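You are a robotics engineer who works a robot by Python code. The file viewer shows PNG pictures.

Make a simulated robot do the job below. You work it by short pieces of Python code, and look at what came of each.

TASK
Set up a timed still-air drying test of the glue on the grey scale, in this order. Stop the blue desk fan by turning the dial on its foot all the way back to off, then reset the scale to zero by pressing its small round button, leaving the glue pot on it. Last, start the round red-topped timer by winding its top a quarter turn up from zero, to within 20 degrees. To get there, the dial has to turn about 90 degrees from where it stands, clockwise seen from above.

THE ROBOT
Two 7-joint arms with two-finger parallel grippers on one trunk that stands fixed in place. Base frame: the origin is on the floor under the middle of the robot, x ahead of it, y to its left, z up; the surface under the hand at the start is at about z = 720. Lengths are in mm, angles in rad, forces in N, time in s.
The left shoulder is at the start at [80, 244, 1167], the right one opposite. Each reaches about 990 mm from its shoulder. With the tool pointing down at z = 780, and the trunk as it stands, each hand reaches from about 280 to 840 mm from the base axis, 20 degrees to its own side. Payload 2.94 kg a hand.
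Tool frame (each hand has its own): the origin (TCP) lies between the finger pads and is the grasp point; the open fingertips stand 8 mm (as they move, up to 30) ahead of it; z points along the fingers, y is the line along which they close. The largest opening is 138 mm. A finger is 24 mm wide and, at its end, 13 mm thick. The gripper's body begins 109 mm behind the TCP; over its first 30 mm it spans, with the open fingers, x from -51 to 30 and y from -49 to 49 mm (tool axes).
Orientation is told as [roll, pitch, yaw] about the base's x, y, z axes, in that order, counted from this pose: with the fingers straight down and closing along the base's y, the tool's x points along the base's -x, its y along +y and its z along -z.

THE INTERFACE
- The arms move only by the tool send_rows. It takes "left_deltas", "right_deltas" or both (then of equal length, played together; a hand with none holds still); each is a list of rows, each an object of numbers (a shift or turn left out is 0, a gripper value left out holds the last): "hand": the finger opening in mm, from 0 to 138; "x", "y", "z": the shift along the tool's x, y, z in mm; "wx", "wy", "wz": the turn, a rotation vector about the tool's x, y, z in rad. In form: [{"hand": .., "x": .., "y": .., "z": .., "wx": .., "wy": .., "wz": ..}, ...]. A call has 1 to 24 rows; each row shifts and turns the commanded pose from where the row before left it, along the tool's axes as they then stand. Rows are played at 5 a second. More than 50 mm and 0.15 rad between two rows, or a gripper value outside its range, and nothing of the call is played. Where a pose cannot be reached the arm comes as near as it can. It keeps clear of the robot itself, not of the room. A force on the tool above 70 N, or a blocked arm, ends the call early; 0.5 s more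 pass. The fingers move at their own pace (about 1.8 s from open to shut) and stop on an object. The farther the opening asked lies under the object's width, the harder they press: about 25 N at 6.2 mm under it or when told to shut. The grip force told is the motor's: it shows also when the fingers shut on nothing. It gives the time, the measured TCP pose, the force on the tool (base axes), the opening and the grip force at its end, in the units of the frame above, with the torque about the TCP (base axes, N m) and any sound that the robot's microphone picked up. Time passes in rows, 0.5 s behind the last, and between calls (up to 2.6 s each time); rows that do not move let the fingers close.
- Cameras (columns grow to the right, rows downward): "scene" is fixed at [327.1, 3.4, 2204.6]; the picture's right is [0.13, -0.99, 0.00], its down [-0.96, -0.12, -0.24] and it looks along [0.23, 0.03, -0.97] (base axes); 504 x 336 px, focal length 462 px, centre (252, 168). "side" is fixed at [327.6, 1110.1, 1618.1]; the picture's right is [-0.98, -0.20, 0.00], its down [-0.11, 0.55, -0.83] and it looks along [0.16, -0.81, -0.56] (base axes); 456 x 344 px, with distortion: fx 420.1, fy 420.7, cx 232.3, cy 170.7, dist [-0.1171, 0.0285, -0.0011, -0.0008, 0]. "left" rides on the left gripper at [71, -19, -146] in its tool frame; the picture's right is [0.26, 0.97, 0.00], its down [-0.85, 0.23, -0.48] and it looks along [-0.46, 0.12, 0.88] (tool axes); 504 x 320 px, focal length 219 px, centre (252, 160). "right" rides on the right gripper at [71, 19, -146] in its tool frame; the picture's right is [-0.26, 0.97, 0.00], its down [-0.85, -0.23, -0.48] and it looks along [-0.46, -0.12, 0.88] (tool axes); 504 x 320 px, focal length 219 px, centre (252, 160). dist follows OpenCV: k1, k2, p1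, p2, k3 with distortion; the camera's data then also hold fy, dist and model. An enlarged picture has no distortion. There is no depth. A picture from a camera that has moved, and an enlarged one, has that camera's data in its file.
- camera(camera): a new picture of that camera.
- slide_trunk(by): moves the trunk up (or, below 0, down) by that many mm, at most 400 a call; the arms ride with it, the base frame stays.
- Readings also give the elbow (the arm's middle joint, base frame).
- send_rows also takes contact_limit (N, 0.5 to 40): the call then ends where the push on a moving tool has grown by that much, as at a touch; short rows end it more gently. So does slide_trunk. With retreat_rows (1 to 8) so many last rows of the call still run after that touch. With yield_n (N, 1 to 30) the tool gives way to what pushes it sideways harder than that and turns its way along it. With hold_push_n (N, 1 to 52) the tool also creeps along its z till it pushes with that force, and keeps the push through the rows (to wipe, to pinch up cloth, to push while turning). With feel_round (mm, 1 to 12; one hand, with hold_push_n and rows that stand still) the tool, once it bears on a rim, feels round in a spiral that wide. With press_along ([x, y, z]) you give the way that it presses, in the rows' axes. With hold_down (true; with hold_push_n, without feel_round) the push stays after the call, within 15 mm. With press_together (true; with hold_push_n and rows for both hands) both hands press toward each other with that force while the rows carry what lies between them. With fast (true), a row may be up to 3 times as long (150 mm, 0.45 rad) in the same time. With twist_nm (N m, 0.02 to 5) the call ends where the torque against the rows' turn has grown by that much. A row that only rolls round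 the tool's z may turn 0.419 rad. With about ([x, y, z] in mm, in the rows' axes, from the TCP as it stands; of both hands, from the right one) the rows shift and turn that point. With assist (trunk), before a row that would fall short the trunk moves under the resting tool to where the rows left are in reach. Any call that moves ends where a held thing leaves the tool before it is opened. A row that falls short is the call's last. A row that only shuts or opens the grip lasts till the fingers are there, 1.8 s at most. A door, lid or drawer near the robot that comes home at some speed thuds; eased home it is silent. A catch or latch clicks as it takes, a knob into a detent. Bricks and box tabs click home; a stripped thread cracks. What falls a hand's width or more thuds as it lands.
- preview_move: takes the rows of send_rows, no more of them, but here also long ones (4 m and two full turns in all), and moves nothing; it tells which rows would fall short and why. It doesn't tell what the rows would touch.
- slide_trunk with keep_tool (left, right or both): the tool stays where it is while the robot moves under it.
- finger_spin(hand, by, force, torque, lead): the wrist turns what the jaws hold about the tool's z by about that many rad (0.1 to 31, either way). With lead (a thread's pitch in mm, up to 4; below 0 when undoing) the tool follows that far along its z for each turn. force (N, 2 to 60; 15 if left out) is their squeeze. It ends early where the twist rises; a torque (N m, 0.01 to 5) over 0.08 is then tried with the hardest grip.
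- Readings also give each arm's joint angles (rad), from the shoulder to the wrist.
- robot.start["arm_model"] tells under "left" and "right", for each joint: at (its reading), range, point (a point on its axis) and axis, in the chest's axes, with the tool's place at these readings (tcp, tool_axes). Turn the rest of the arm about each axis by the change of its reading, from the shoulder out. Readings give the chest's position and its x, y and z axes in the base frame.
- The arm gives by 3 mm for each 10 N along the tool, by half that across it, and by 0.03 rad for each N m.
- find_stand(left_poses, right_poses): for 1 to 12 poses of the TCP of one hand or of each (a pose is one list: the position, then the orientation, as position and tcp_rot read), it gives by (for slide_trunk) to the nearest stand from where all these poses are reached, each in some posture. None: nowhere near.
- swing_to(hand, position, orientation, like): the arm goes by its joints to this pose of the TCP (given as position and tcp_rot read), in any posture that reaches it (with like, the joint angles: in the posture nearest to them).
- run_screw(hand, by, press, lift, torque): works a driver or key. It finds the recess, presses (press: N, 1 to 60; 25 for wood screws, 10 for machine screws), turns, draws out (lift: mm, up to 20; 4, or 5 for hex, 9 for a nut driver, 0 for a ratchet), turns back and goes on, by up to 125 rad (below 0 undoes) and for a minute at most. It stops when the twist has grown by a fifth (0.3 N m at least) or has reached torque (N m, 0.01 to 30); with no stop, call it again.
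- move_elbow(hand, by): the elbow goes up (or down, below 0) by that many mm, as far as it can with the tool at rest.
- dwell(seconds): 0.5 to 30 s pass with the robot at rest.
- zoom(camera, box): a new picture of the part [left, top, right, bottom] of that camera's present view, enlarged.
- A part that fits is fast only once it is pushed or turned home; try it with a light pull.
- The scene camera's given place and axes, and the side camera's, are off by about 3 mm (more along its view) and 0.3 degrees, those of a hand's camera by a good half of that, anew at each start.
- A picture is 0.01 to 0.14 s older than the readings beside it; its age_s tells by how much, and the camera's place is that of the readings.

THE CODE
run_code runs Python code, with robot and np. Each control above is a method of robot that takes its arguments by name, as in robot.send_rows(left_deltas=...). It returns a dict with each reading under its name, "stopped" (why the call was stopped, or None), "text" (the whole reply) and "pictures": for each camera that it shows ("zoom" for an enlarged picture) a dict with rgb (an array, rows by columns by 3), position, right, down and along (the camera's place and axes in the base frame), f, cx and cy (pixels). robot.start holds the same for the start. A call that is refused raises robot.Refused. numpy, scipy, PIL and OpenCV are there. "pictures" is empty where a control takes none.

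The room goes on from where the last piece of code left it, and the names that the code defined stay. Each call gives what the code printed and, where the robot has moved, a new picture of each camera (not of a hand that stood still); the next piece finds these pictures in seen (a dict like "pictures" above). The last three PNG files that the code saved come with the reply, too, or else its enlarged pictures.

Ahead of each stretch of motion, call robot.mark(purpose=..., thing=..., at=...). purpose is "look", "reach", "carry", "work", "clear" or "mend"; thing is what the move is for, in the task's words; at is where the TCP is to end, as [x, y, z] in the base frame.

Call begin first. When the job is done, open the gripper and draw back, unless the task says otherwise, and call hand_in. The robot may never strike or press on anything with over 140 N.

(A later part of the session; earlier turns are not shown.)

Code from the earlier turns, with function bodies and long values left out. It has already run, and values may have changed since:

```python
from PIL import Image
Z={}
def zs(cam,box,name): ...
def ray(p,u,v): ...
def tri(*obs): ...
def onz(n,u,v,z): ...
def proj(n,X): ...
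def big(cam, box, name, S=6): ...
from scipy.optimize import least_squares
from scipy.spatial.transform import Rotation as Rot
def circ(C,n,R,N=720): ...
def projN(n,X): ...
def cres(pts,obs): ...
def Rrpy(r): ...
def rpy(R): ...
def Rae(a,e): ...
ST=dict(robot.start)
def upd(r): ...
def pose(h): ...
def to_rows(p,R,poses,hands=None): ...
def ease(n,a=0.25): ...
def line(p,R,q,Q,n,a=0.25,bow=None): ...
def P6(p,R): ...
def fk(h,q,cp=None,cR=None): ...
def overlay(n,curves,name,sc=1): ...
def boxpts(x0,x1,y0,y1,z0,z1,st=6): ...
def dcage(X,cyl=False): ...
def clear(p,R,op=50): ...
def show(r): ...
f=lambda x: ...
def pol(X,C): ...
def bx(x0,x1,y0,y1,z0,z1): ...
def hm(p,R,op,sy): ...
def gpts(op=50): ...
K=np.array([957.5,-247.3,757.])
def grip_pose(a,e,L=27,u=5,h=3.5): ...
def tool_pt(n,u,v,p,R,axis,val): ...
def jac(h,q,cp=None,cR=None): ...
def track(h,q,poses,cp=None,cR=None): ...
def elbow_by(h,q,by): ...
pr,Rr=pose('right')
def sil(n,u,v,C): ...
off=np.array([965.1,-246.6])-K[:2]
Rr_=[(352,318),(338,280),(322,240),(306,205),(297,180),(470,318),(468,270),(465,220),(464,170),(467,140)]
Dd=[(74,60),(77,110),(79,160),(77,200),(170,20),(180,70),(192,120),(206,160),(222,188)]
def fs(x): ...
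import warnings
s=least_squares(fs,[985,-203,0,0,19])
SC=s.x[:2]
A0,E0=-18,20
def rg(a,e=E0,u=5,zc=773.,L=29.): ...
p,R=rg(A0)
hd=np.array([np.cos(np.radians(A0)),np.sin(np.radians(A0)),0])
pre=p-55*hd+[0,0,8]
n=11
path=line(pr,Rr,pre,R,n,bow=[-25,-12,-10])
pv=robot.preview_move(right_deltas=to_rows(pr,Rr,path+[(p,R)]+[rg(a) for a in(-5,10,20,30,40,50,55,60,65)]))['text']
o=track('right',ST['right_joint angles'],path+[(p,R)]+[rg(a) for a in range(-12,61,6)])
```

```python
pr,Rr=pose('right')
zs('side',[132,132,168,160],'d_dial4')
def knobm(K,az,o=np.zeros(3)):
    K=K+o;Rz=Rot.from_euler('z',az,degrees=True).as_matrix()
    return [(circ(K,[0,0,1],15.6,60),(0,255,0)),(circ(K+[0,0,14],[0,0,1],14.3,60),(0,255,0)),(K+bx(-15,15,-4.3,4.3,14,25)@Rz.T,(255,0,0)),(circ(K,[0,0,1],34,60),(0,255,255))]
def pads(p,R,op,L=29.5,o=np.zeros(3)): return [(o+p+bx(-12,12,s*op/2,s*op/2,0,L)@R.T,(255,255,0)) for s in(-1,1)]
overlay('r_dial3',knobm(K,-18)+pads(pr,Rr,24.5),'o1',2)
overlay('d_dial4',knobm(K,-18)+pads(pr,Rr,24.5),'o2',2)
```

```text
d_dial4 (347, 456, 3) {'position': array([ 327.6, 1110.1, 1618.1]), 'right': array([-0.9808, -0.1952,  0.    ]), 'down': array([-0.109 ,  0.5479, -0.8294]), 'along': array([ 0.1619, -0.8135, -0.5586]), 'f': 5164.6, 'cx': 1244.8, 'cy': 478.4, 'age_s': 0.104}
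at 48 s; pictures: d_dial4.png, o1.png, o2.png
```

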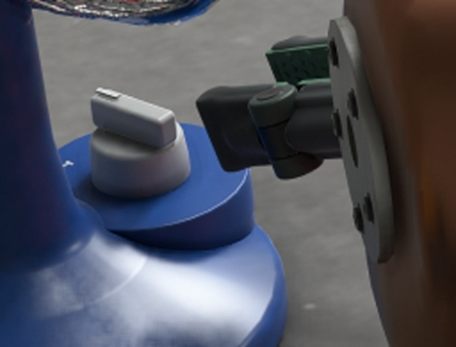

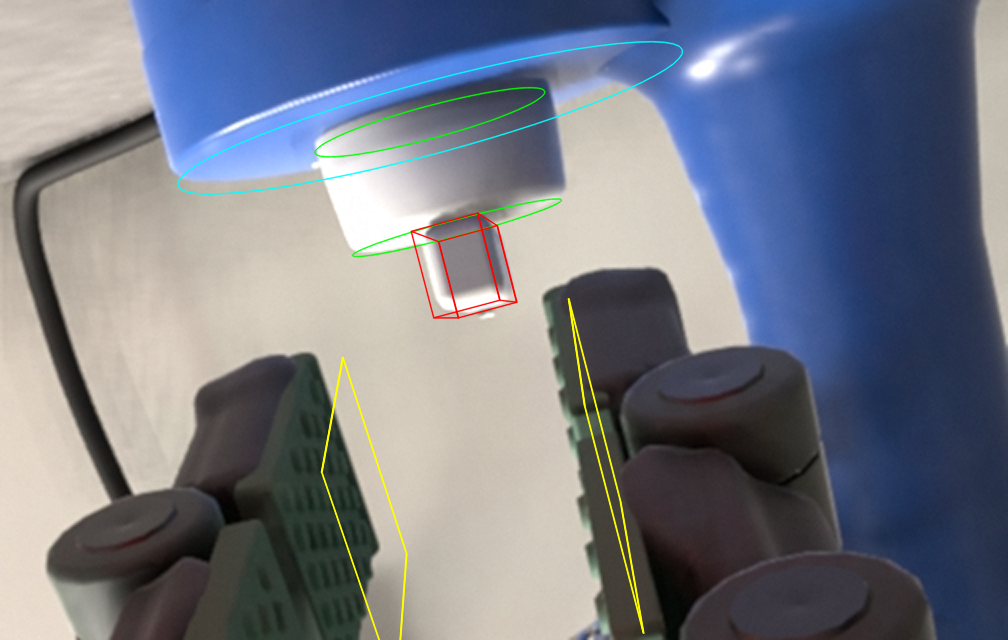

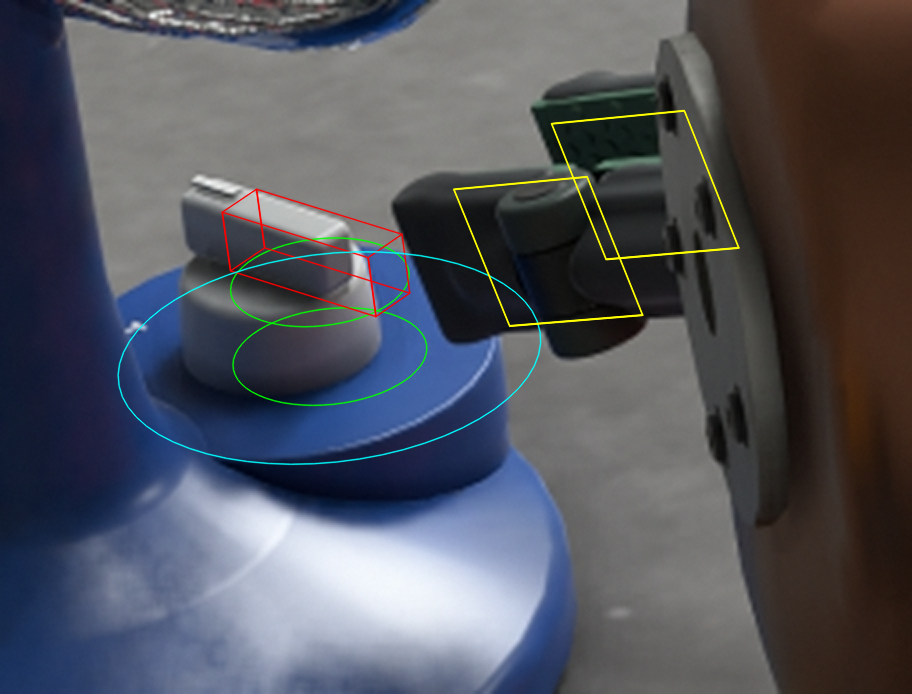

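```python
K=np.array([960.5,-245.5,755.5])
p,R=rg(A0,zc=772.8,L=29.5,u=5)
print(p)
robot.mark(purpose='reach',thing="dial on the blue desk fan's foot",at=[float(v) for v in p.round()])
show(robot.send_rows(right_deltas=to_rows(pr,Rr,line(pr,Rr,p,R,6)),contact_limit=5))
zs('right',[205,85,305,165],'r_dial5');zs('side',[128,128,168,160],'d_dial5')
```

```text
[ 942.7944751  -239.74712623  794.16590568]
stopped None
time: 50.9
left_position: [616.1, 308.8, 872.4]
left_tcp_rot: [0.002, 0.001, 0.0]
left_wrist_force: [0.1, 0.5, 0.0]
left_moment: [-0.02, -0.01, -0.05]
left_opening: 0.2
left_grasp_force: 19.1
left_joint angles: [1.398, 1.311, -0.632, 2.009, 1.763, -1.929, 1.054]
left_elbow: [372.1, 541.8, 1000.2]
right_position: [941.3, -240.5, 792.5]
right_tcp_rot: [0.0, -1.227, -0.311]
right_wrist_force: [-2.6, 0.1, 4.1]
right_moment: [0.03, -0.07, 0.0]
right_opening: 24.5
right_grasp_force: 0.1
right_joint angles: [1.468, 0.876, -1.395, 1.489, 0.126, -1.185, 1.756]
right_elbow: [468.0, -420.4, 921.1]
right joints allow a turn about the tool's z of: [2.793, -5.411]
trunk travel left (down, up): [-150.0, 584.0]
chest position: [98.6, 0.8, 982.6]
chest axes: [[0.9617, -0.0001, -0.2742], [0.0, 1.0, -0.0003], [0.2742, 0.0003, 0.9617]]
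r_dial5 (320, 504, 3) {'position': array([ 794.9, -173.1,  776.6]), 'right': array([0.3781, 0.892 , 0.2479]), 'down': array([-0.2238, -0.1718,  0.9594]), 'along': array([ 0.8983, -0.4182,  0.1346]), 'f': 876.1, 'cx': 240.0, 'cy': 300.0, 'age_s': 0.1}
d_dial5 (347, 456, 3) {'position': array([ 327.6, 1110.1, 1618.1]), 'right': array([-0.9808, -0.1952,  0.    ]), 'down': array([-0.109 ,  0.5479, -0.8294]), 'along': array([ 0.1619, -0.8135, -0.5586]), 'f': 4522.5, 'cx': 1140.4, 'cy': 462.0, 'age_s': 0.122}
at 51 s; pictures: scene, right, side, r_dial5.png, d_dial5.png
```

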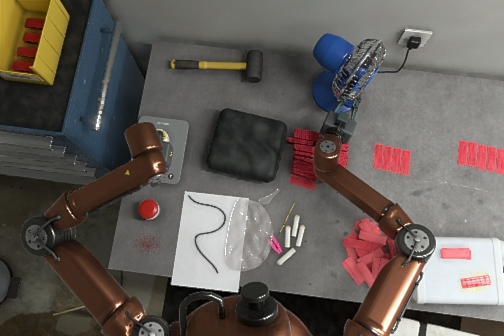

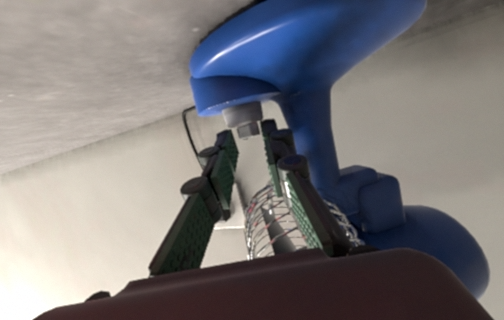

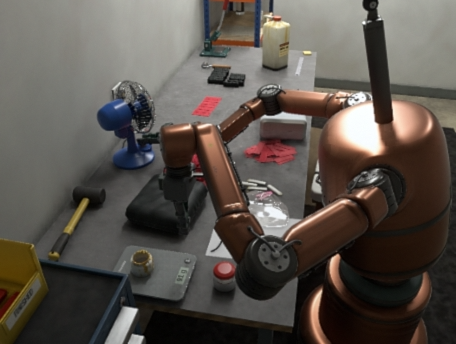

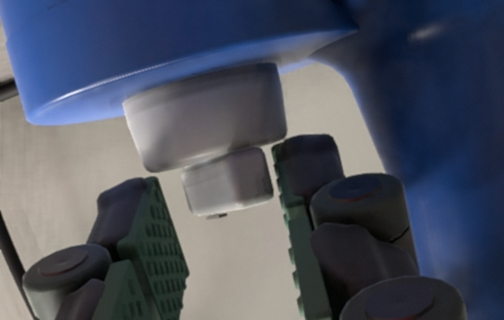

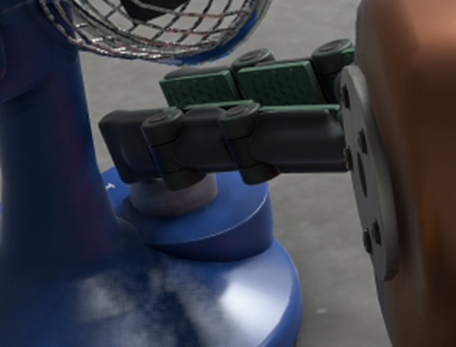

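```python
pr,Rr=pose('right')
zs('right',[222,95,282,143],'r_dial6')
co=Rr@np.array([0,2.6,0])
for i,az in enumerate((-35,-45)):
    overlay('r_dial6',knobm(K+[0,0,0.5],az,-co)+pads(pr,Rr,24.5,o=-co),'o%d'%(i+1),2)
overlay('d_dial5',knobm(K,-40,np.array([4.,-2,1]))+pads(pr,Rr,24.5,o=np.array([4.,-2,1])),'o3',2)
```

```text
r_dial6 (320, 504, 3) {'position': array([ 796.6, -174.6,  775.8]), 'right': array([0.3798, 0.8916, 0.2464]), 'down': array([-0.2215, -0.1709,  0.9601]), 'along': array([ 0.8981, -0.4192,  0.1326]), 'f': 1460.2, 'cx': 252.0, 'cy': 433.3, 'age_s': 0.09}
at 53 s; pictures: o1.png, o2.png, o3.png
```

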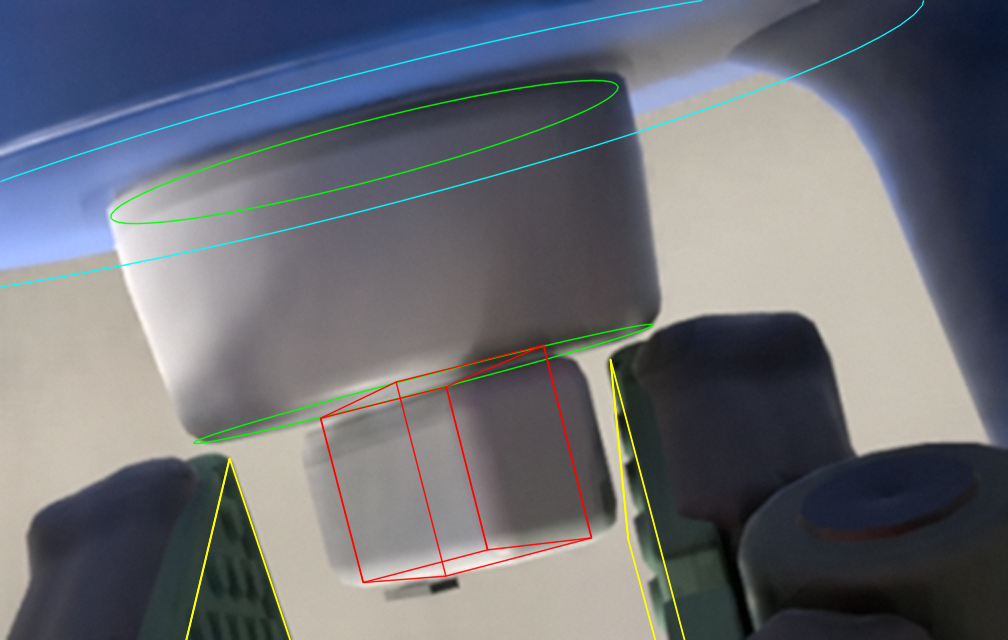

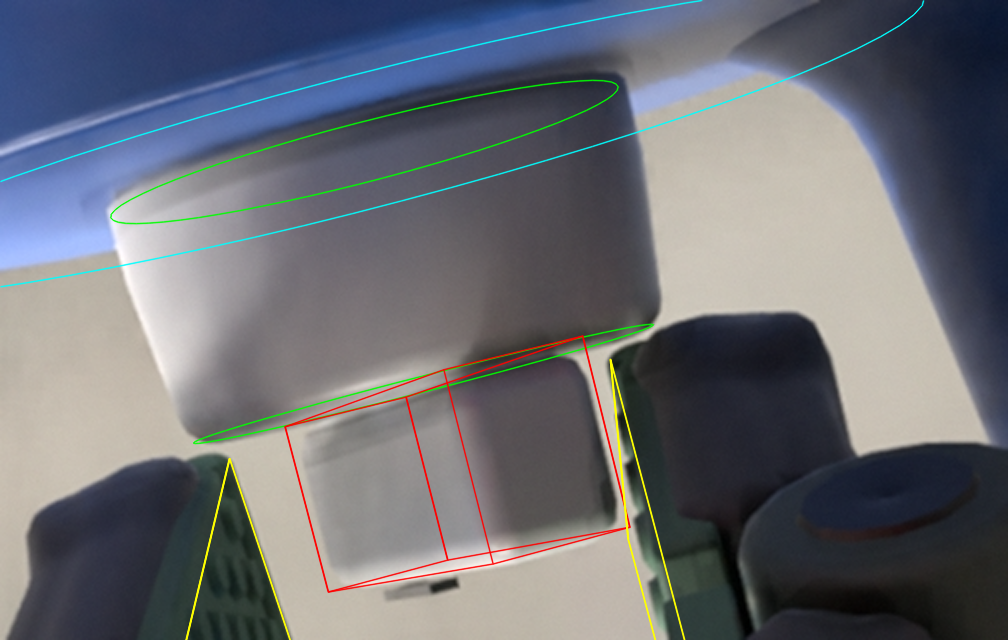

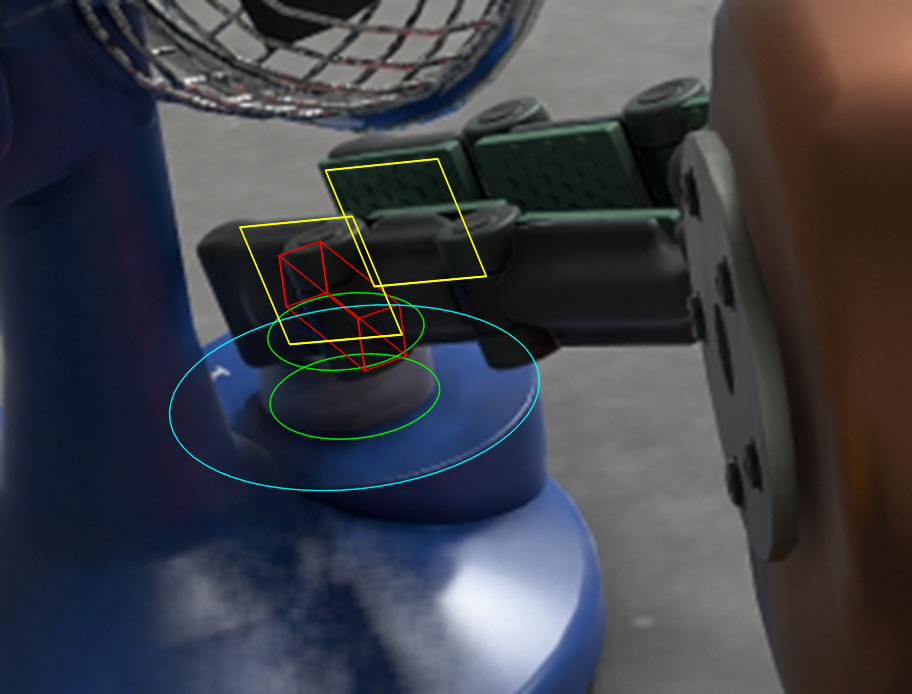

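```python
show(robot.dwell(seconds=0.6))
```

```text
stopped None
time: 55.6
left_position: [616.5, 310.3, 874.5]
left_tcp_rot: [0.002, 0.003, 0.002]
left_wrist_force: [0.1, 0.9, 1.0]
left_mean force: [0.17, 0.05, 0.01]
left_moment: [-0.03, 0.01, -0.01]
left_opening: 0.2
left_grasp_force: 19.6
left_joint angles: [1.401, 1.312, -0.63, 2.005, 1.765, -1.93, 1.054]
left_elbow: [372.7, 539.2, 1002.3]
right_position: [941.8, -240.0, 793.2]
right_tcp_rot: [-0.003, -1.223, -0.31]
right_wrist_force: [0.0, 0.1, 0.0]
right_mean force: [0.14, -0.05, 1.0]
right_moment: [0.02, 0.06, -0.01]
right_opening: 24.5
right_grasp_force: 0.0
right_joint angles: [1.471, 0.876, -1.393, 1.489, 0.129, -1.185, 1.752]
right_elbow: [468.0, -420.4, 921.1]
trunk travel left (down, up): [-150.0, 584.0]
chest position: [100.4, 0.4, 982.9]
chest axes: [[0.9613, -0.0001, -0.2754], [0.0, 1.0, -0.0002], [0.2754, 0.0002, 0.9613]]
at 56 s; pictures: scene, side
```

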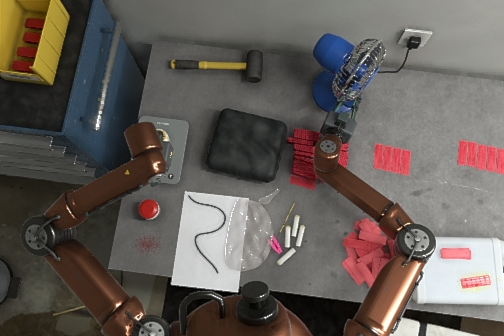

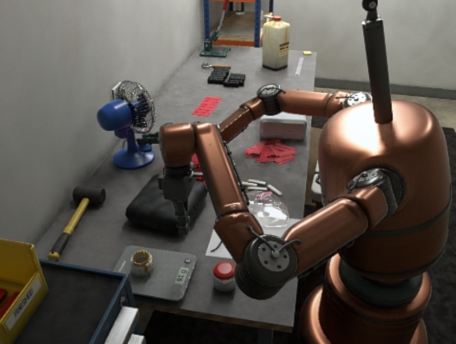

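```python
pr,Rr=pose('right')
d=Rr.T@np.array([0,0,1.5])
robot.mark(purpose='reach',thing="dial on the blue desk fan's foot",at=[942,-240,795])
show(robot.send_rows(right_deltas=[{'x':float(d[0]),'y':float(d[1]),'z':float(d[2])},{'hand':1.0},{}]))
zs('right',[222,95,282,143],'r_dial7');zs('side',[128,128,168,160],'d_dial7')
```

```text
stopped None
time: 56.7
left_position: [616.0, 310.1, 874.9]
left_tcp_rot: [0.002, 0.003, 0.0]
left_wrist_force: [-0.3, 0.6, 0.0]
left_mean force: [-0.06, -0.1, 0.06]
left_moment: [-0.02, -0.03, 0.01]
left_opening: 0.2
left_grasp_force: 19.4
left_joint angles: [1.403, 1.311, -0.63, 2.005, 1.766, -1.932, 1.054]
left_elbow: [372.7, 539.2, 1002.3]
right_position: [942.2, -239.3, 793.5]
right_tcp_rot: [0.006, -1.224, -0.308]
right_wrist_force: [-2.2, 1.9, 0.0]
right_mean force: [-0.91, 1.96, 0.77]
right_moment: [0.07, -0.05, 0.0]
right_opening: 9.3
right_grasp_force: 24.9
right_joint angles: [1.47, 0.876, -1.393, 1.492, 0.131, -1.183, 1.752]
right_elbow: [468.0, -420.4, 921.1]
right joints allow a turn about the tool's z of: [2.793, -5.411]
trunk travel left (down, up): [-150.0, 584.0]
chest position: [99.9, 0.4, 982.8]
chest axes: [[0.9614, 0.0001, -0.275], [-0.0001, 1.0, -0.0002], [0.275, 0.0003, 0.9614]]
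r_dial7 (320, 504, 3) {'position': array([ 795. , -172.5,  777.3]), 'right': array([0.3767, 0.8928, 0.2469]), 'down': array([-0.2211, -0.1721,  0.96  ]), 'along': array([ 0.8995, -0.4163,  0.1326]), 'f': 1460.2, 'cx': 252.0, 'cy': 433.3, 'age_s': 0.094}
d_dial7 (347, 456, 3) {'position': array([ 327.6, 1110.1, 1618.1]), 'right': array([-0.9808, -0.1952,  0.    ]), 'down': array([-0.109 ,  0.5479, -0.8294]), 'along': array([ 0.1619, -0.8135, -0.5586]), 'f': 4522.5, 'cx': 1140.4, 'cy': 462.0, 'age_s': 0.096}
at 57 s; pictures: scene, right, side, r_dial7.png, d_dial7.png
```

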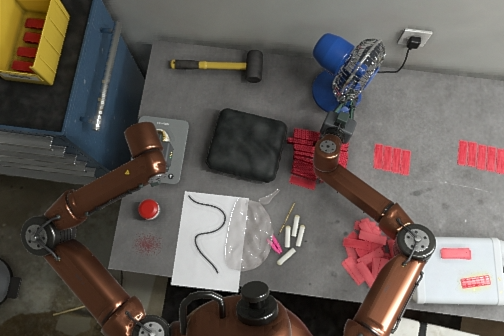

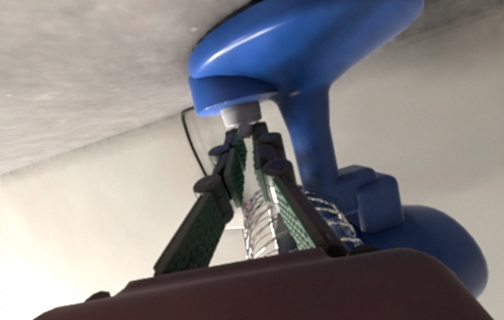

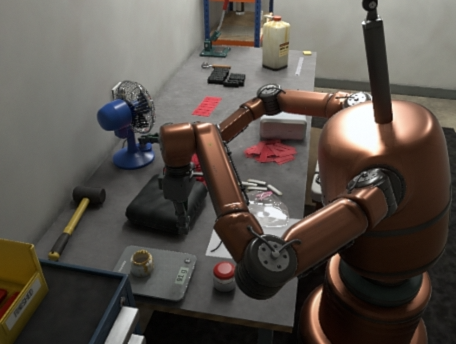

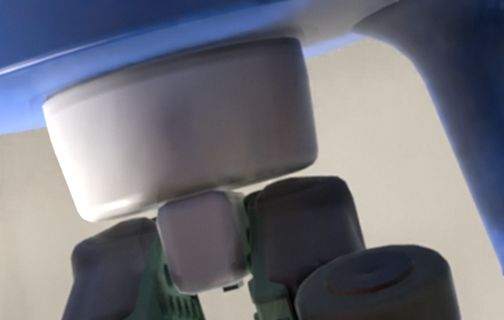

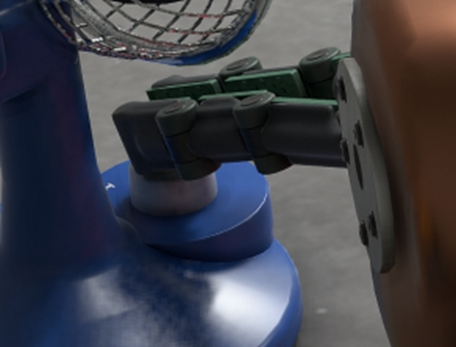

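```python
Rr=Rae(-17.8,20)
hd=np.array([np.cos(np.radians(-17.8)),np.sin(np.radians(-17.8)),0])
ab=Rr.T@(hd*19.0+[0,0,-18]);ax=Rr.T@np.array([0,0,1.])
steps=[0.04,0.07,0.08,0.08,0.08,0.08,0.07,0.05]+[0.04]*16
rows=[dict(zip(('wx','wy','wz'),map(float,ax*s))) for s in steps]
print(np.degrees(sum(steps)))
robot.mark(purpose='work',thing="dial on the blue desk fan's foot",at=[float(v) for v in rg(30)[0].round()])
show(robot.send_rows(right_deltas=rows,about=[float(v) for v in ab],twist_nm=0.18))
pr,Rr=pose('right');print('heading',np.degrees(np.arctan2(Rr[1,2],Rr[0,2])))
zs('right',[200,75,310,155],'r_dial8');zs('side',[105,115,170,172],'d_dial8')
```

```text
68.18197762056796
stopped None
time: 62.4
left_position: [615.1, 308.8, 872.5]
left_tcp_rot: [0.002, 0.003, 0.0]
left_wrist_force: [-0.5, -0.7, -1.1]
left_moment: [0.05, -0.04, 0.01]
left_opening: 0.2
left_grasp_force: 20.2
left_joint angles: [1.396, 1.311, -0.634, 2.007, 1.761, -1.927, 1.054]
left_elbow: [372.4, 540.5, 1000.5]
right_position: [947.6, -259.1, 794.3]
right_tcp_rot: [0.012, -1.22, 0.875]
right_wrist_force: [0.0, 4.1, -0.4]
right_moment: [0.17, -0.02, 0.05]
right_opening: 9.3
right_grasp_force: 24.6
right_joint angles: [1.459, 1.0, -1.494, 0.819, 0.079, 0.733, 1.415]
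right_elbow: [445.9, -462.4, 933.7]
right joints allow a turn about the tool's z of: [1.92, -4.712]
trunk travel left (down, up): [-150.0, 584.0]
chest position: [97.7, 0.1, 983.0]
chest axes: [[0.9619, -0.0002, -0.2735], [0.0001, 1.0, -0.0004], [0.2735, 0.0004, 0.9619]]
heard: click
heading 50.86593933503927
r_dial8 (320, 504, 3) {'position': array([ 831.4, -371.6,  777.3]), 'right': array([-0.6915,  0.6779,  0.2495]), 'down': array([ 0.0823, -0.2692,  0.9595]), 'along': array([0.7176, 0.6842, 0.1304]), 'f': 876.1, 'cx': 240.0, 'cy': 340.0, 'age_s': 0.102}
d_dial8 (347, 456, 3) {'position': array([ 327.6, 1110.1, 1618.1]), 'right': array([-0.9808, -0.1952,  0.    ]), 'down': array([-0.109 ,  0.5479, -0.8294]), 'along': array([ 0.1619, -0.8135, -0.5586]), 'f': 2527.7, 'cx': 803.1, 'cy': 338.4, 'age_s': 0.091}
at 63 s; pictures: scene, right, side, r_dial8.png, d_dial8.png
```

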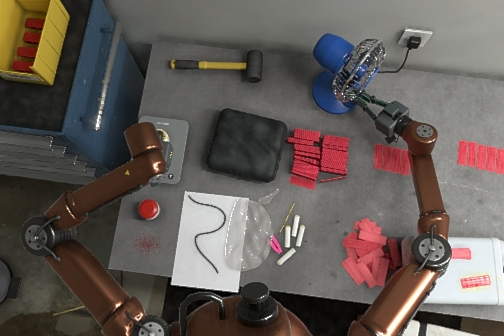

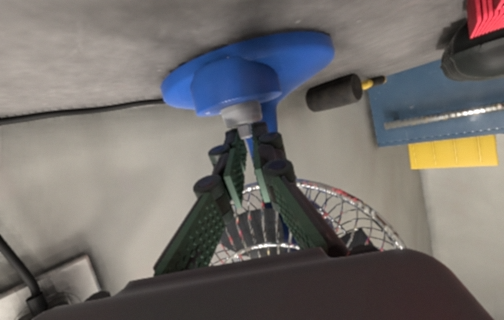

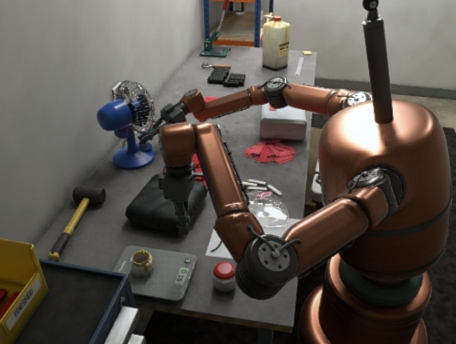

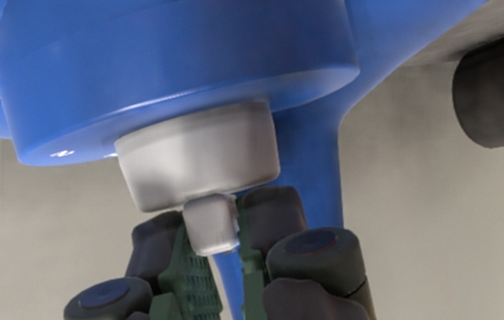

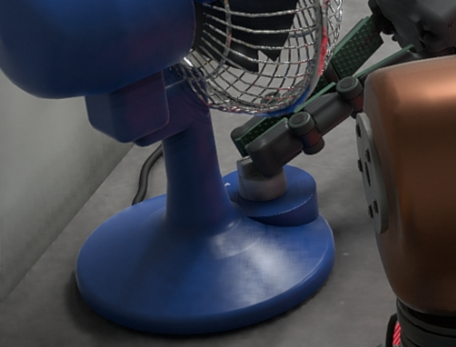

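```python
a=zs('scene',[295,20,405,130],'s_fan3');b=zs('side',[95,76,165,172],'d_fan3');c=zs('side',[122,134,156,162],'d_dial9')
im=np.vstack([np.hstack([Z['s_fan']['rgb'],a['rgb']])[:,:912],np.hstack([Z['d_fan2']['rgb'],b['rgb']])])
Image.fromarray(np.hstack([(Z['s_fan']['rgb']/2+a['rgb']/2).astype(np.uint8),(Z['d_fan2']['rgb']/2+b['rgb']/2).astype(np.uint8)[:336]])).save('blend.png')
Image.fromarray(np.hstack([Z['d_dial2']['rgb'],c['rgb']])).save('cmp.png')
rows=[dict(zip(('wx','wy','wz'),map(float,ax*0.03))) for s in range(12)]
try: print(robot.preview_move(right_deltas=rows,about=[float(v) for v in ab])['text'])
except Exception as ex: print(ex)
```

```text
s_fan3 (336, 504, 3) {'position': array([ 327.1,    3.4, 2204.6]), 'right': array([ 0.1274, -0.9918,  0.    ]), 'down': array([-0.9637, -0.1238, -0.2367]), 'along': array([ 0.2347,  0.0302, -0.9716]), 'f': 1409.9, 'cx': -47.3, 'cy': 452.1, 'age_s': 0.106}
d_fan3 (347, 456, 3) {'position': array([ 327.6, 1110.1, 1618.1]), 'right': array([-0.9808, -0.1952,  0.    ]), 'down': array([-0.109 ,  0.5479, -0.8294]), 'along': array([ 0.1619, -0.8135, -0.5586]), 'f': 1494.0, 'cx': 596.2, 'cy': 341.7, 'age_s': 0.1}
d_dial9 (347, 456, 3) {'position': array([ 327.6, 1110.1, 1618.1]), 'right': array([-0.9808, -0.1952,  0.    ]), 'down': array([-0.109 ,  0.5479, -0.8294]), 'along': array([ 0.1619, -0.8135, -0.5586]), 'f': 5164.6, 'cx': 1381.8, 'cy': 453.7, 'age_s': 0.1}
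every row is in reach
at 63 s; pictures: scene, side, d_dial9.png, blend.png, cmp.png
```

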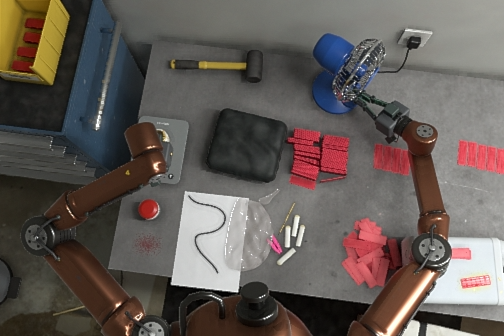

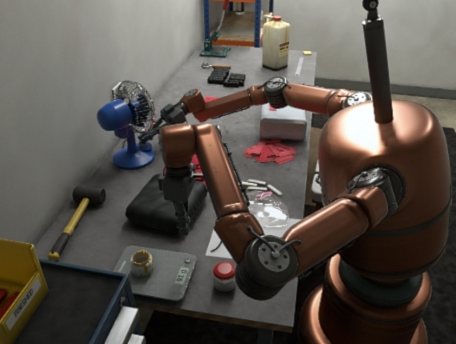

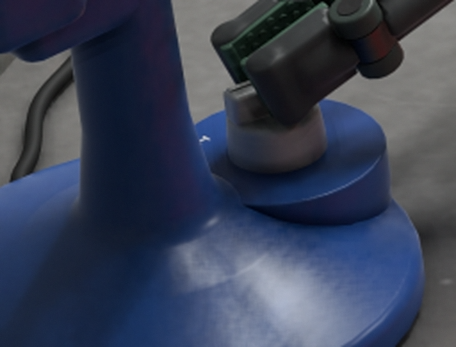

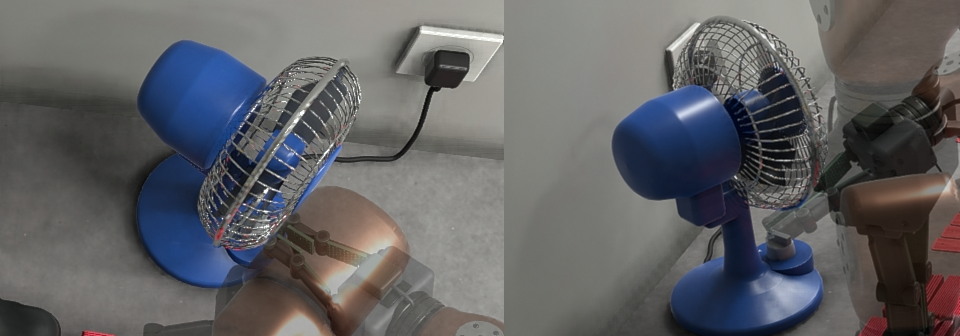

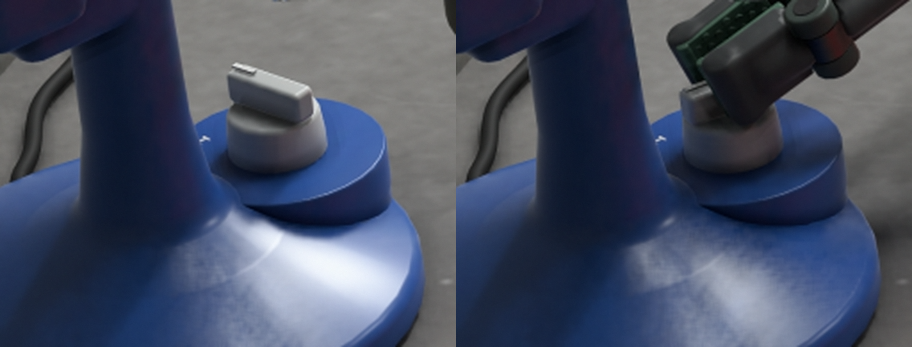

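```python
rows=[dict(zip(('wx','wy','wz'),map(float,ax*0.028))) for s in range(12)]
robot.mark(purpose='work',thing="dial on the blue desk fan's foot",at=[float(v) for v in rg(60)[0].round()])
show(robot.send_rows(right_deltas=rows,about=[float(v) for v in ab],twist_nm=0.16))
pr,Rr=pose('right');print('heading',np.degrees(np.arctan2(Rr[1,2],Rr[0,2])))
zs('right',[200,75,310,155],'r_dial10');c=zs('side',[122,134,156,162],'d_dial10');a=zs('scene',[295,20,405,130],'s_fan4')
Image.fromarray(np.hstack([Z['d_dial9']['rgb'],c['rgb']])).save('cmp.png')
Image.fromarray((Z['s_fan']['rgb']/2+a['rgb']/2).astype(np.uint8)).save('blend.png')
Image.fromarray(Z['r_dial10']['rgb']).save('r10.png')
```

```text
stopped None
time: 65.8
left_position: [616.8, 308.9, 872.2]
left_tcp_rot: [0.002, 0.003, 0.0]
left_wrist_force: [-0.1, 0.6, 0.0]
left_moment: [0.06, -0.01, -0.01]
left_opening: 0.2
left_grasp_force: 18.9
left_joint angles: [1.4, 1.316, -0.628, 2.012, 1.766, -1.929, 1.058]
left_elbow: [372.4, 540.5, 1000.5]
right_position: [950.1, -262.1, 793.8]
right_tcp_rot: [0.013, -1.226, 1.058]
right_wrist_force: [-5.3, 4.5, 0.3]
right_moment: [0.18, 0.01, -0.13]
right_opening: 9.3
right_grasp_force: 24.5
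right_joint angles: [1.642, 0.73, -2.555, 0.347, 1.066, 1.264, 1.237]
right_elbow: [493.8, -377.8, 929.6]
right joints allow a turn about the tool's z of: [1.745, -4.189]
trunk travel left (down, up): [-150.0, 584.0]
chest position: [100.3, 0.2, 980.4]
chest axes: [[0.9607, -0.0001, -0.2777], [0.0, 1.0, -0.0003], [0.2777, 0.0003, 0.9607]]
heard: click
heading 61.410353968634624
r_dial10 (320, 504, 3) {'position': array([ 857.6, -393.9,  775.2]), 'right': array([-0.8023,  0.5416,  0.2509]), 'down': array([ 0.1283, -0.2539,  0.9587]), 'along': array([0.5829, 0.8014, 0.1342]), 'f': 876.1, 'cx': 240.0, 'cy': 340.0, 'age_s': 0.104}
d_dial10 (347, 456, 3) {'position': array([ 327.6, 1110.1, 1618.1]), 'right': array([-0.9808, -0.1952,  0.    ]), 'down': array([-0.109 ,  0.5479, -0.8294]), 'along': array([ 0.1619, -0.8135, -0.5586]), 'f': 5164.6, 'cx': 1381.8, 'cy': 453.7, 'age_s': 0.099}
s_fan4 (336, 504, 3) {'position': array([ 327.1,    3.4, 2204.6]), 'right': array([ 0.1274, -0.9918,  0.    ]), 'down': array([-0.9637, -0.1238, -0.2367]), 'along': array([ 0.2347,  0.0302, -0.9716]), 'f': 1409.9, 'cx': -47.3, 'cy': 452.1, 'age_s': 0.105}
at 66 s; pictures: scene, right, side, cmp.png, blend.png, r10.png
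```

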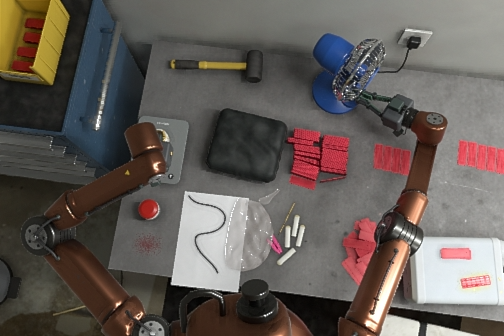

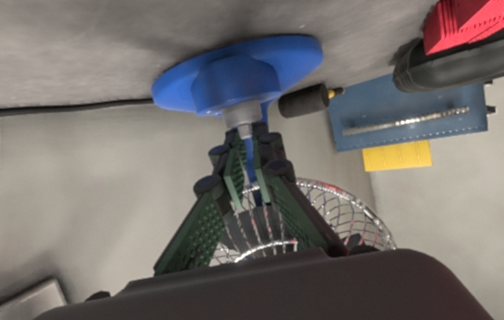

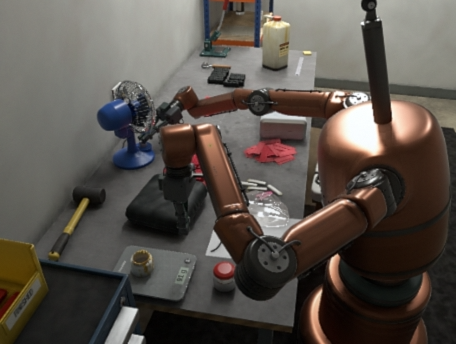

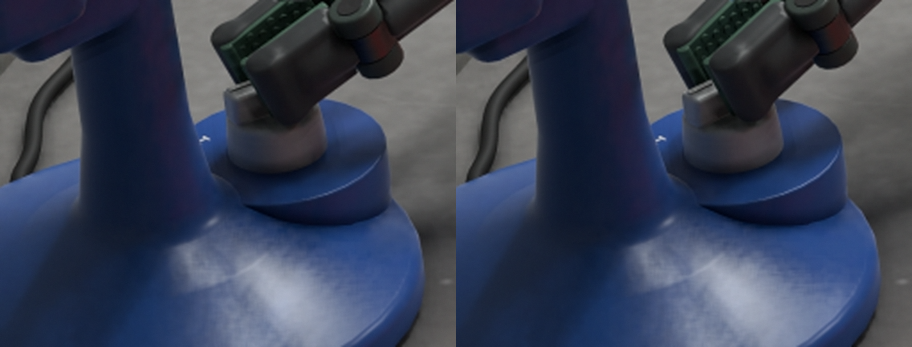

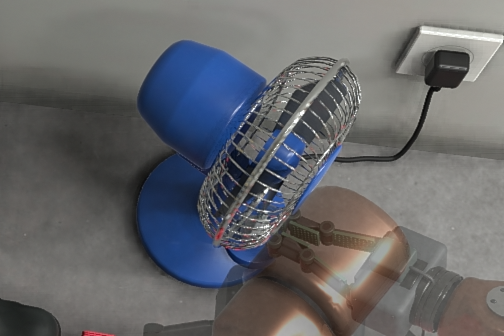

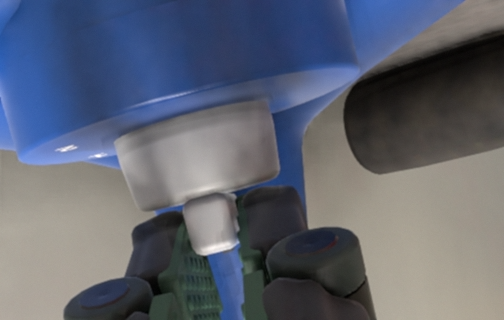

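```python
def blades(name):
    return robot.zoom(camera='side',box=[108,78,160,136])['pictures']['zoom']['rgb'][:,70:390]
ims=[blades('a')]
for i in range(3):
    r=robot.dwell(seconds=1.0);upd(r);ims.append(blades('b'));print(r['time'],r['right_mean force'],r['right_moment'],r['right_position'],r['right_tcp_rot'])
Image.fromarray(np.hstack(ims)).save('bl.png')
print(robot.preview_move(right_deltas=[{}])['text'])
```

```text
66.8 [-5.31, 3.91, -0.05] [0.22, -0.06, -0.13] [950.1, -262.2, 793.8] [0.015, -1.226, 1.057]
67.8 [-5.44, 3.56, -0.19] [0.2, 0.0, -0.11] [950.1, -262.2, 793.8] [0.015, -1.226, 1.057]
68.8 [-5.47, 3.48, 0.2] [0.15, 0.07, -0.08] [950.2, -262.2, 793.8] [0.015, -1.226, 1.057]
every row is in reach
at 69 s; pictures: scene, side, bl.png
```

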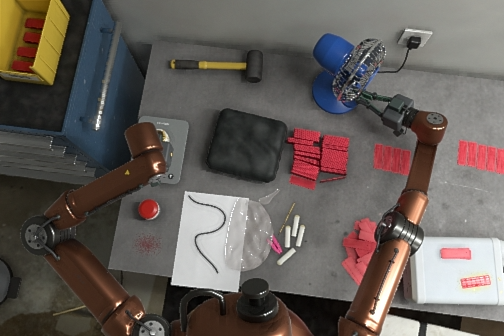

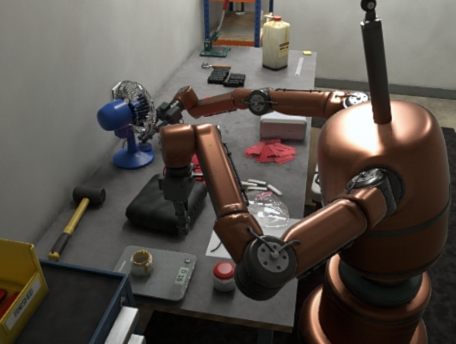

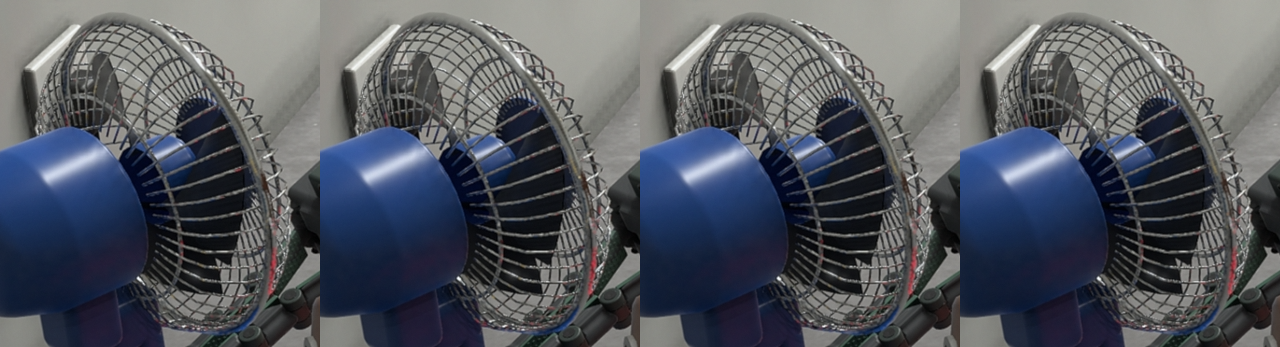

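```python
pr,Rr=pose('right')
a1=np.degrees(np.arctan2(Rr[1,2],Rr[0,2]));h1=np.array([np.cos(np.radians(a1)),np.sin(np.radians(a1)),0])
p1=pr-h1*8+[0,0,2.5];p2=pr-h1*22+[0,0,5];p3=pr-h1*42+[0,0,8]
end=np.array([830,-345,880.]);Re=Rae(30,28)
ts=np.cumsum([1,1.1,1.2,1.2,1.2,1.1,.8,.4]);ts/=ts[-1]
c1=p3-h1*45+[0,0,8];w=Rot.from_matrix(Rr.T@Re).as_rotvec()
ret=[(p1,Rr),(p2,Rr),(p3,Rr)]+[((1-t)**2*p3+2*t*(1-t)*c1+t*t*end,Rr@Rot.from_rotvec(w*t).as_matrix()) for t in ts]
o=track('right',ST['right_joint angles'],ret)
for (P,Q),(q_,e_) in zip(ret,o): print(P.round(),clear(P,Q,24),e_.round())
print(robot.preview_move(right_deltas=to_rows(pr,Rr,ret))['text'])
pl_,Rl=pose('left')
for y0 in(0,20,45,70,90):
    Ps=[(np.array([617,309,770.]),Rl),(np.array([617,309,830.]),Rl),(np.array([500,352,850.]),Rrpy([0,0,np.radians(y0)])),(np.array([500,352,785.]),Rrpy([0,0,np.radians(y0)])),(np.array([500,352,785.]),Rrpy([0,0,np.radians(y0-95)])),(np.array([500,352,900.]),Rrpy([0,0,np.radians(y0-95)]))]
    print(y0,robot.preview_move(left_deltas=to_rows(pl_,Rl,Ps))['text'])
pp=[];a=(pl_,Rl)
for b in Ps: pp+=line(*a,*b,4,a=0);a=b
print([(e_.round().tolist(),q_[5].round(2)) for q_,e_ in track('left',ST['left_joint angles'],pp)[3::4]])
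```

```text
[ 946. -269.  796.] {'fing': (25, 11, 775), 'body': (82, 84, 803), 'cam': (162, 146, 755)} [ 490. -392.  944.]
[ 940. -282.  799.] {'fing': (28, 15, 778), 'body': (96, 98, 805), 'cam': (175, 159, 758)} [ 485. -406.  957.]
[ 930. -299.  802.] {'fing': (35, 19, 781), 'body': (116, 118, 808), 'cam': (193, 178, 761)} [ 478. -421.  969.]
[ 924. -308.  805.] {'fing': (42, 21, 783), 'body': (125, 127, 813), 'cam': (201, 188, 767)} [ 462. -449. 1007.]
[ 915. -318.  810.] {'fing': (47, 26, 788), 'body': (133, 135, 821), 'cam': (210, 196, 775)} [ 442. -472. 1036.]
[ 903. -326.  819.] {'fing': (53, 33, 797), 'body': (143, 143, 832), 'cam': (218, 204, 788)} [ 419. -493. 1061.]
[ 888. -333.  830.] {'fing': (60, 44, 808), 'body': (153, 149, 846), 'cam': (226, 212, 803)} [ 393. -513. 1081.]
[ 871. -339.  845.] {'fing': (68, 56, 822), 'body': (164, 155, 863), 'cam': (234, 219, 820)} [ 365. -530. 1096.]
[ 852. -342.  860.] {'fing': (77, 67, 837), 'body': (176, 162, 881), 'cam': (243, 227, 839)} [ 339. -545. 1105.]
[ 838. -344.  873.] {'fing': (85, 76, 849), 'body': (185, 168, 895), 'cam': (251, 233, 854)} [ 319. -555. 1110.]
[ 830. -345.  880.] {'fing': (89, 80, 856), 'body': (189, 172, 903), 'cam': (255, 237, 862)} [ 309. -559. 1112.]
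every row is in reach
0 every row is in reach
20 every row is in reach
45 every row is in reach
70 every row is in reach
90 every row is in reach
[([362.0, 551.0, 960.0], np.float64(-1.77)), ([369.0, 546.0, 985.0], np.float64(-1.86)), ([241.0, 597.0, 1069.0], np.float64(-1.65)), ([241.0, 600.0, 1053.0], np.float64(-1.52)), ([242.0, 601.0, 1049.0], np.float64(-1.53)), ([250.0, 594.0, 1071.0], np.float64(-1.78))]
at 69 s; pictures: scene, side
```

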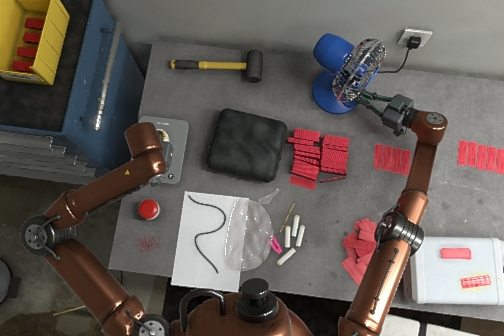

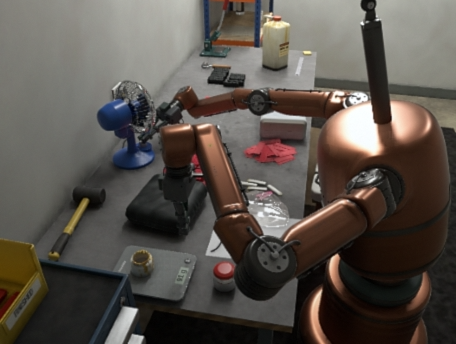

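```python
robot.mark(purpose='clear',thing="dial on the blue desk fan's foot",at=[float(v) for v in end])
rows=[{'hand':22.}]+to_rows(pr,Rr,ret,[None,None,None]+[60]*8)
show(robot.send_rows(right_deltas=rows))
c=zs('side',[122,134,156,162],'d_dial11');zs('right',[230,10,350,110],'r_dial11');zs('left',[215,75,325,165],'l_btn')
```

```text
stopped None
time: 72.5
left_position: [622.3, 308.0, 867.7]
left_tcp_rot: [-0.002, 0.014, -0.002]
left_wrist_force: [0.9, -1.0, -1.1]
left_moment: [0.03, 0.06, 0.02]
left_opening: 0.2
left_grasp_force: 19.8
left_joint angles: [1.4, 1.321, -0.621, 2.021, 1.777, -1.929, 1.061]
left_elbow: [372.5, 543.7, 998.1]
right_position: [835.1, -343.9, 872.2]
right_tcp_rot: [-0.007, -1.073, 0.532]
right_wrist_force: [1.9, 0.7, 0.3]
right_moment: [0.01, 0.04, 0.02]
right_opening: 59.5
right_grasp_force: 0.1
right_joint angles: [1.988, 1.6, -2.065, 1.751, 0.22, 0.096, 1.546]
right_elbow: [303.6, -568.0, 1095.4]
right joints allow a turn about the tool's z of: [2.443, -5.585]
trunk travel left (down, up): [-149.0, 586.0]
chest position: [114.1, -1.0, 980.1]
chest axes: [[0.9567, 0.0001, -0.2911], [0.0, 1.0, 0.0005], [0.2911, -0.0005, 0.9567]]
d_dial11 (347, 456, 3) {'position': array([ 327.6, 1110.1, 1618.1]), 'right': array([-0.9808, -0.1952,  0.    ]), 'down': array([-0.109 ,  0.5479, -0.8294]), 'along': array([ 0.1619, -0.8135, -0.5586]), 'f': 5164.6, 'cx': 1381.8, 'cy': 453.7, 'age_s': 0.109}
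r_dial11 (320, 504, 3) {'position': array([ 685.6, -408.7,  878.1]), 'right': array([-0.3759,  0.8981,  0.2283]), 'down': array([ 0.1036, -0.204 ,  0.9735]), 'along': array([ 0.9208,  0.3896, -0.0164]), 'f': 700.9, 'cx': 130.4, 'cy': 480.0, 'age_s': 0.113}
l_btn (320, 504, 3) {'position': array([ 553.3,  289.3, 1013. ]), 'right': array([-0.2607,  0.9655,  0.0045]), 'down': array([0.8558, 0.2289, 0.4639]), 'along': array([ 0.4467,  0.1248, -0.886 ]), 'f': 778.7, 'cx': 188.0, 'cy': 302.2, 'age_s': 0.116}
at 73 s; pictures: scene, right, left, side, d_dial11.png, r_dial11.png, l_btn.png
```

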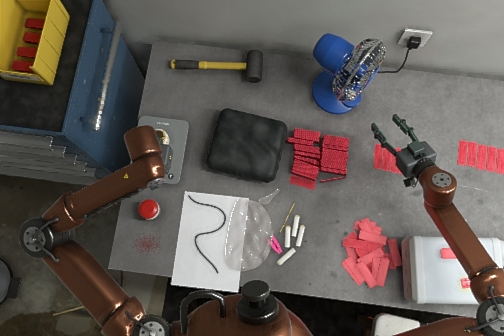

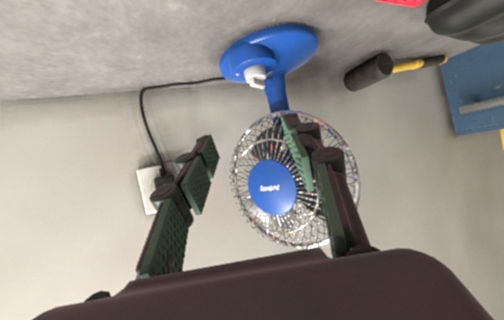

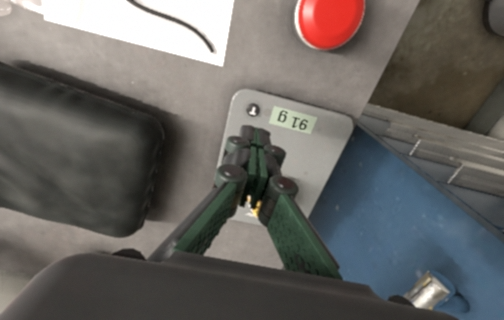

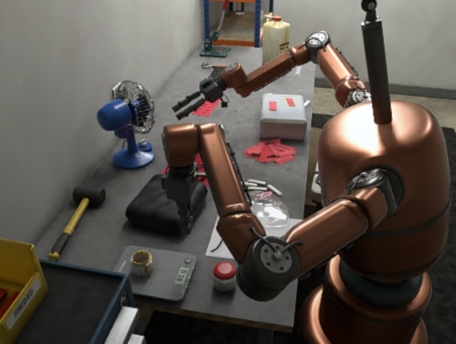

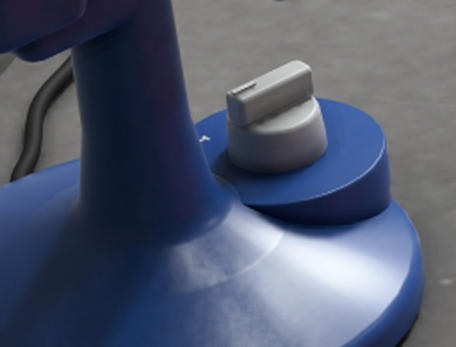

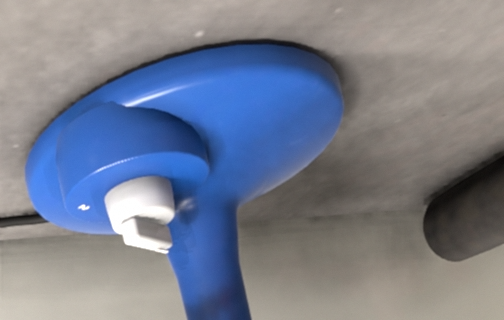

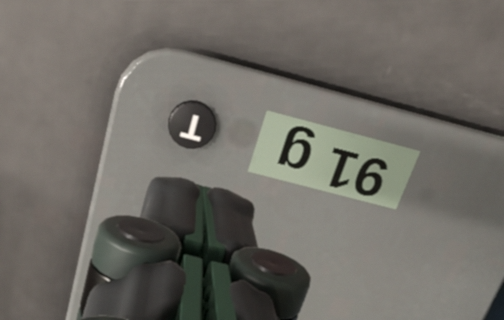

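```python
upd(robot.dwell(seconds=1.0));print(ST['left_position'],ST['left_tcp_rot'],ST['chest position'])
zs('left',[225,85,295,145],'l_btn2');zs('left',[275,0,385,65],'l_tim2');zs('side',[170,245,205,280],'d_btn')
```

```text
[601.2, 308.0, 878.6] [0.003, -0.012, -0.016] [127.7, 1.0, 980.5]
l_btn2 (320, 504, 3) {'position': array([ 526.5,  287.8, 1022.9]), 'right': array([-2.475e-01,  9.689e-01, -2.000e-04]), 'down': array([0.8456, 0.2162, 0.4881]), 'along': array([ 0.4729,  0.1207, -0.8728]), 'f': 1168.1, 'cx': 209.3, 'cy': 400.0, 'age_s': 0.115}
l_tim2 (320, 504, 3) {'position': array([ 526.5,  287.8, 1022.9]), 'right': array([-2.475e-01,  9.689e-01, -2.000e-04]), 'down': array([0.8456, 0.2162, 0.4881]), 'along': array([ 0.4729,  0.1207, -0.8728]), 'f': 1003.5, 'cx': -105.4, 'cy': 733.1, 'age_s': 0.115}
d_btn (347, 456, 3) {'position': array([ 327.6, 1110.1, 1618.1]), 'right': array([-0.9808, -0.1952,  0.    ]), 'down': array([-0.109 ,  0.5479, -0.8294]), 'along': array([ 0.1619, -0.8135, -0.5586]), 'f': 4061.5, 'cx': 664.8, 'cy': -720.7, 'age_s': 0.107}
at 74 s; pictures: scene, right, left, side, l_btn2.png, l_tim2.png, d_btn.png
```

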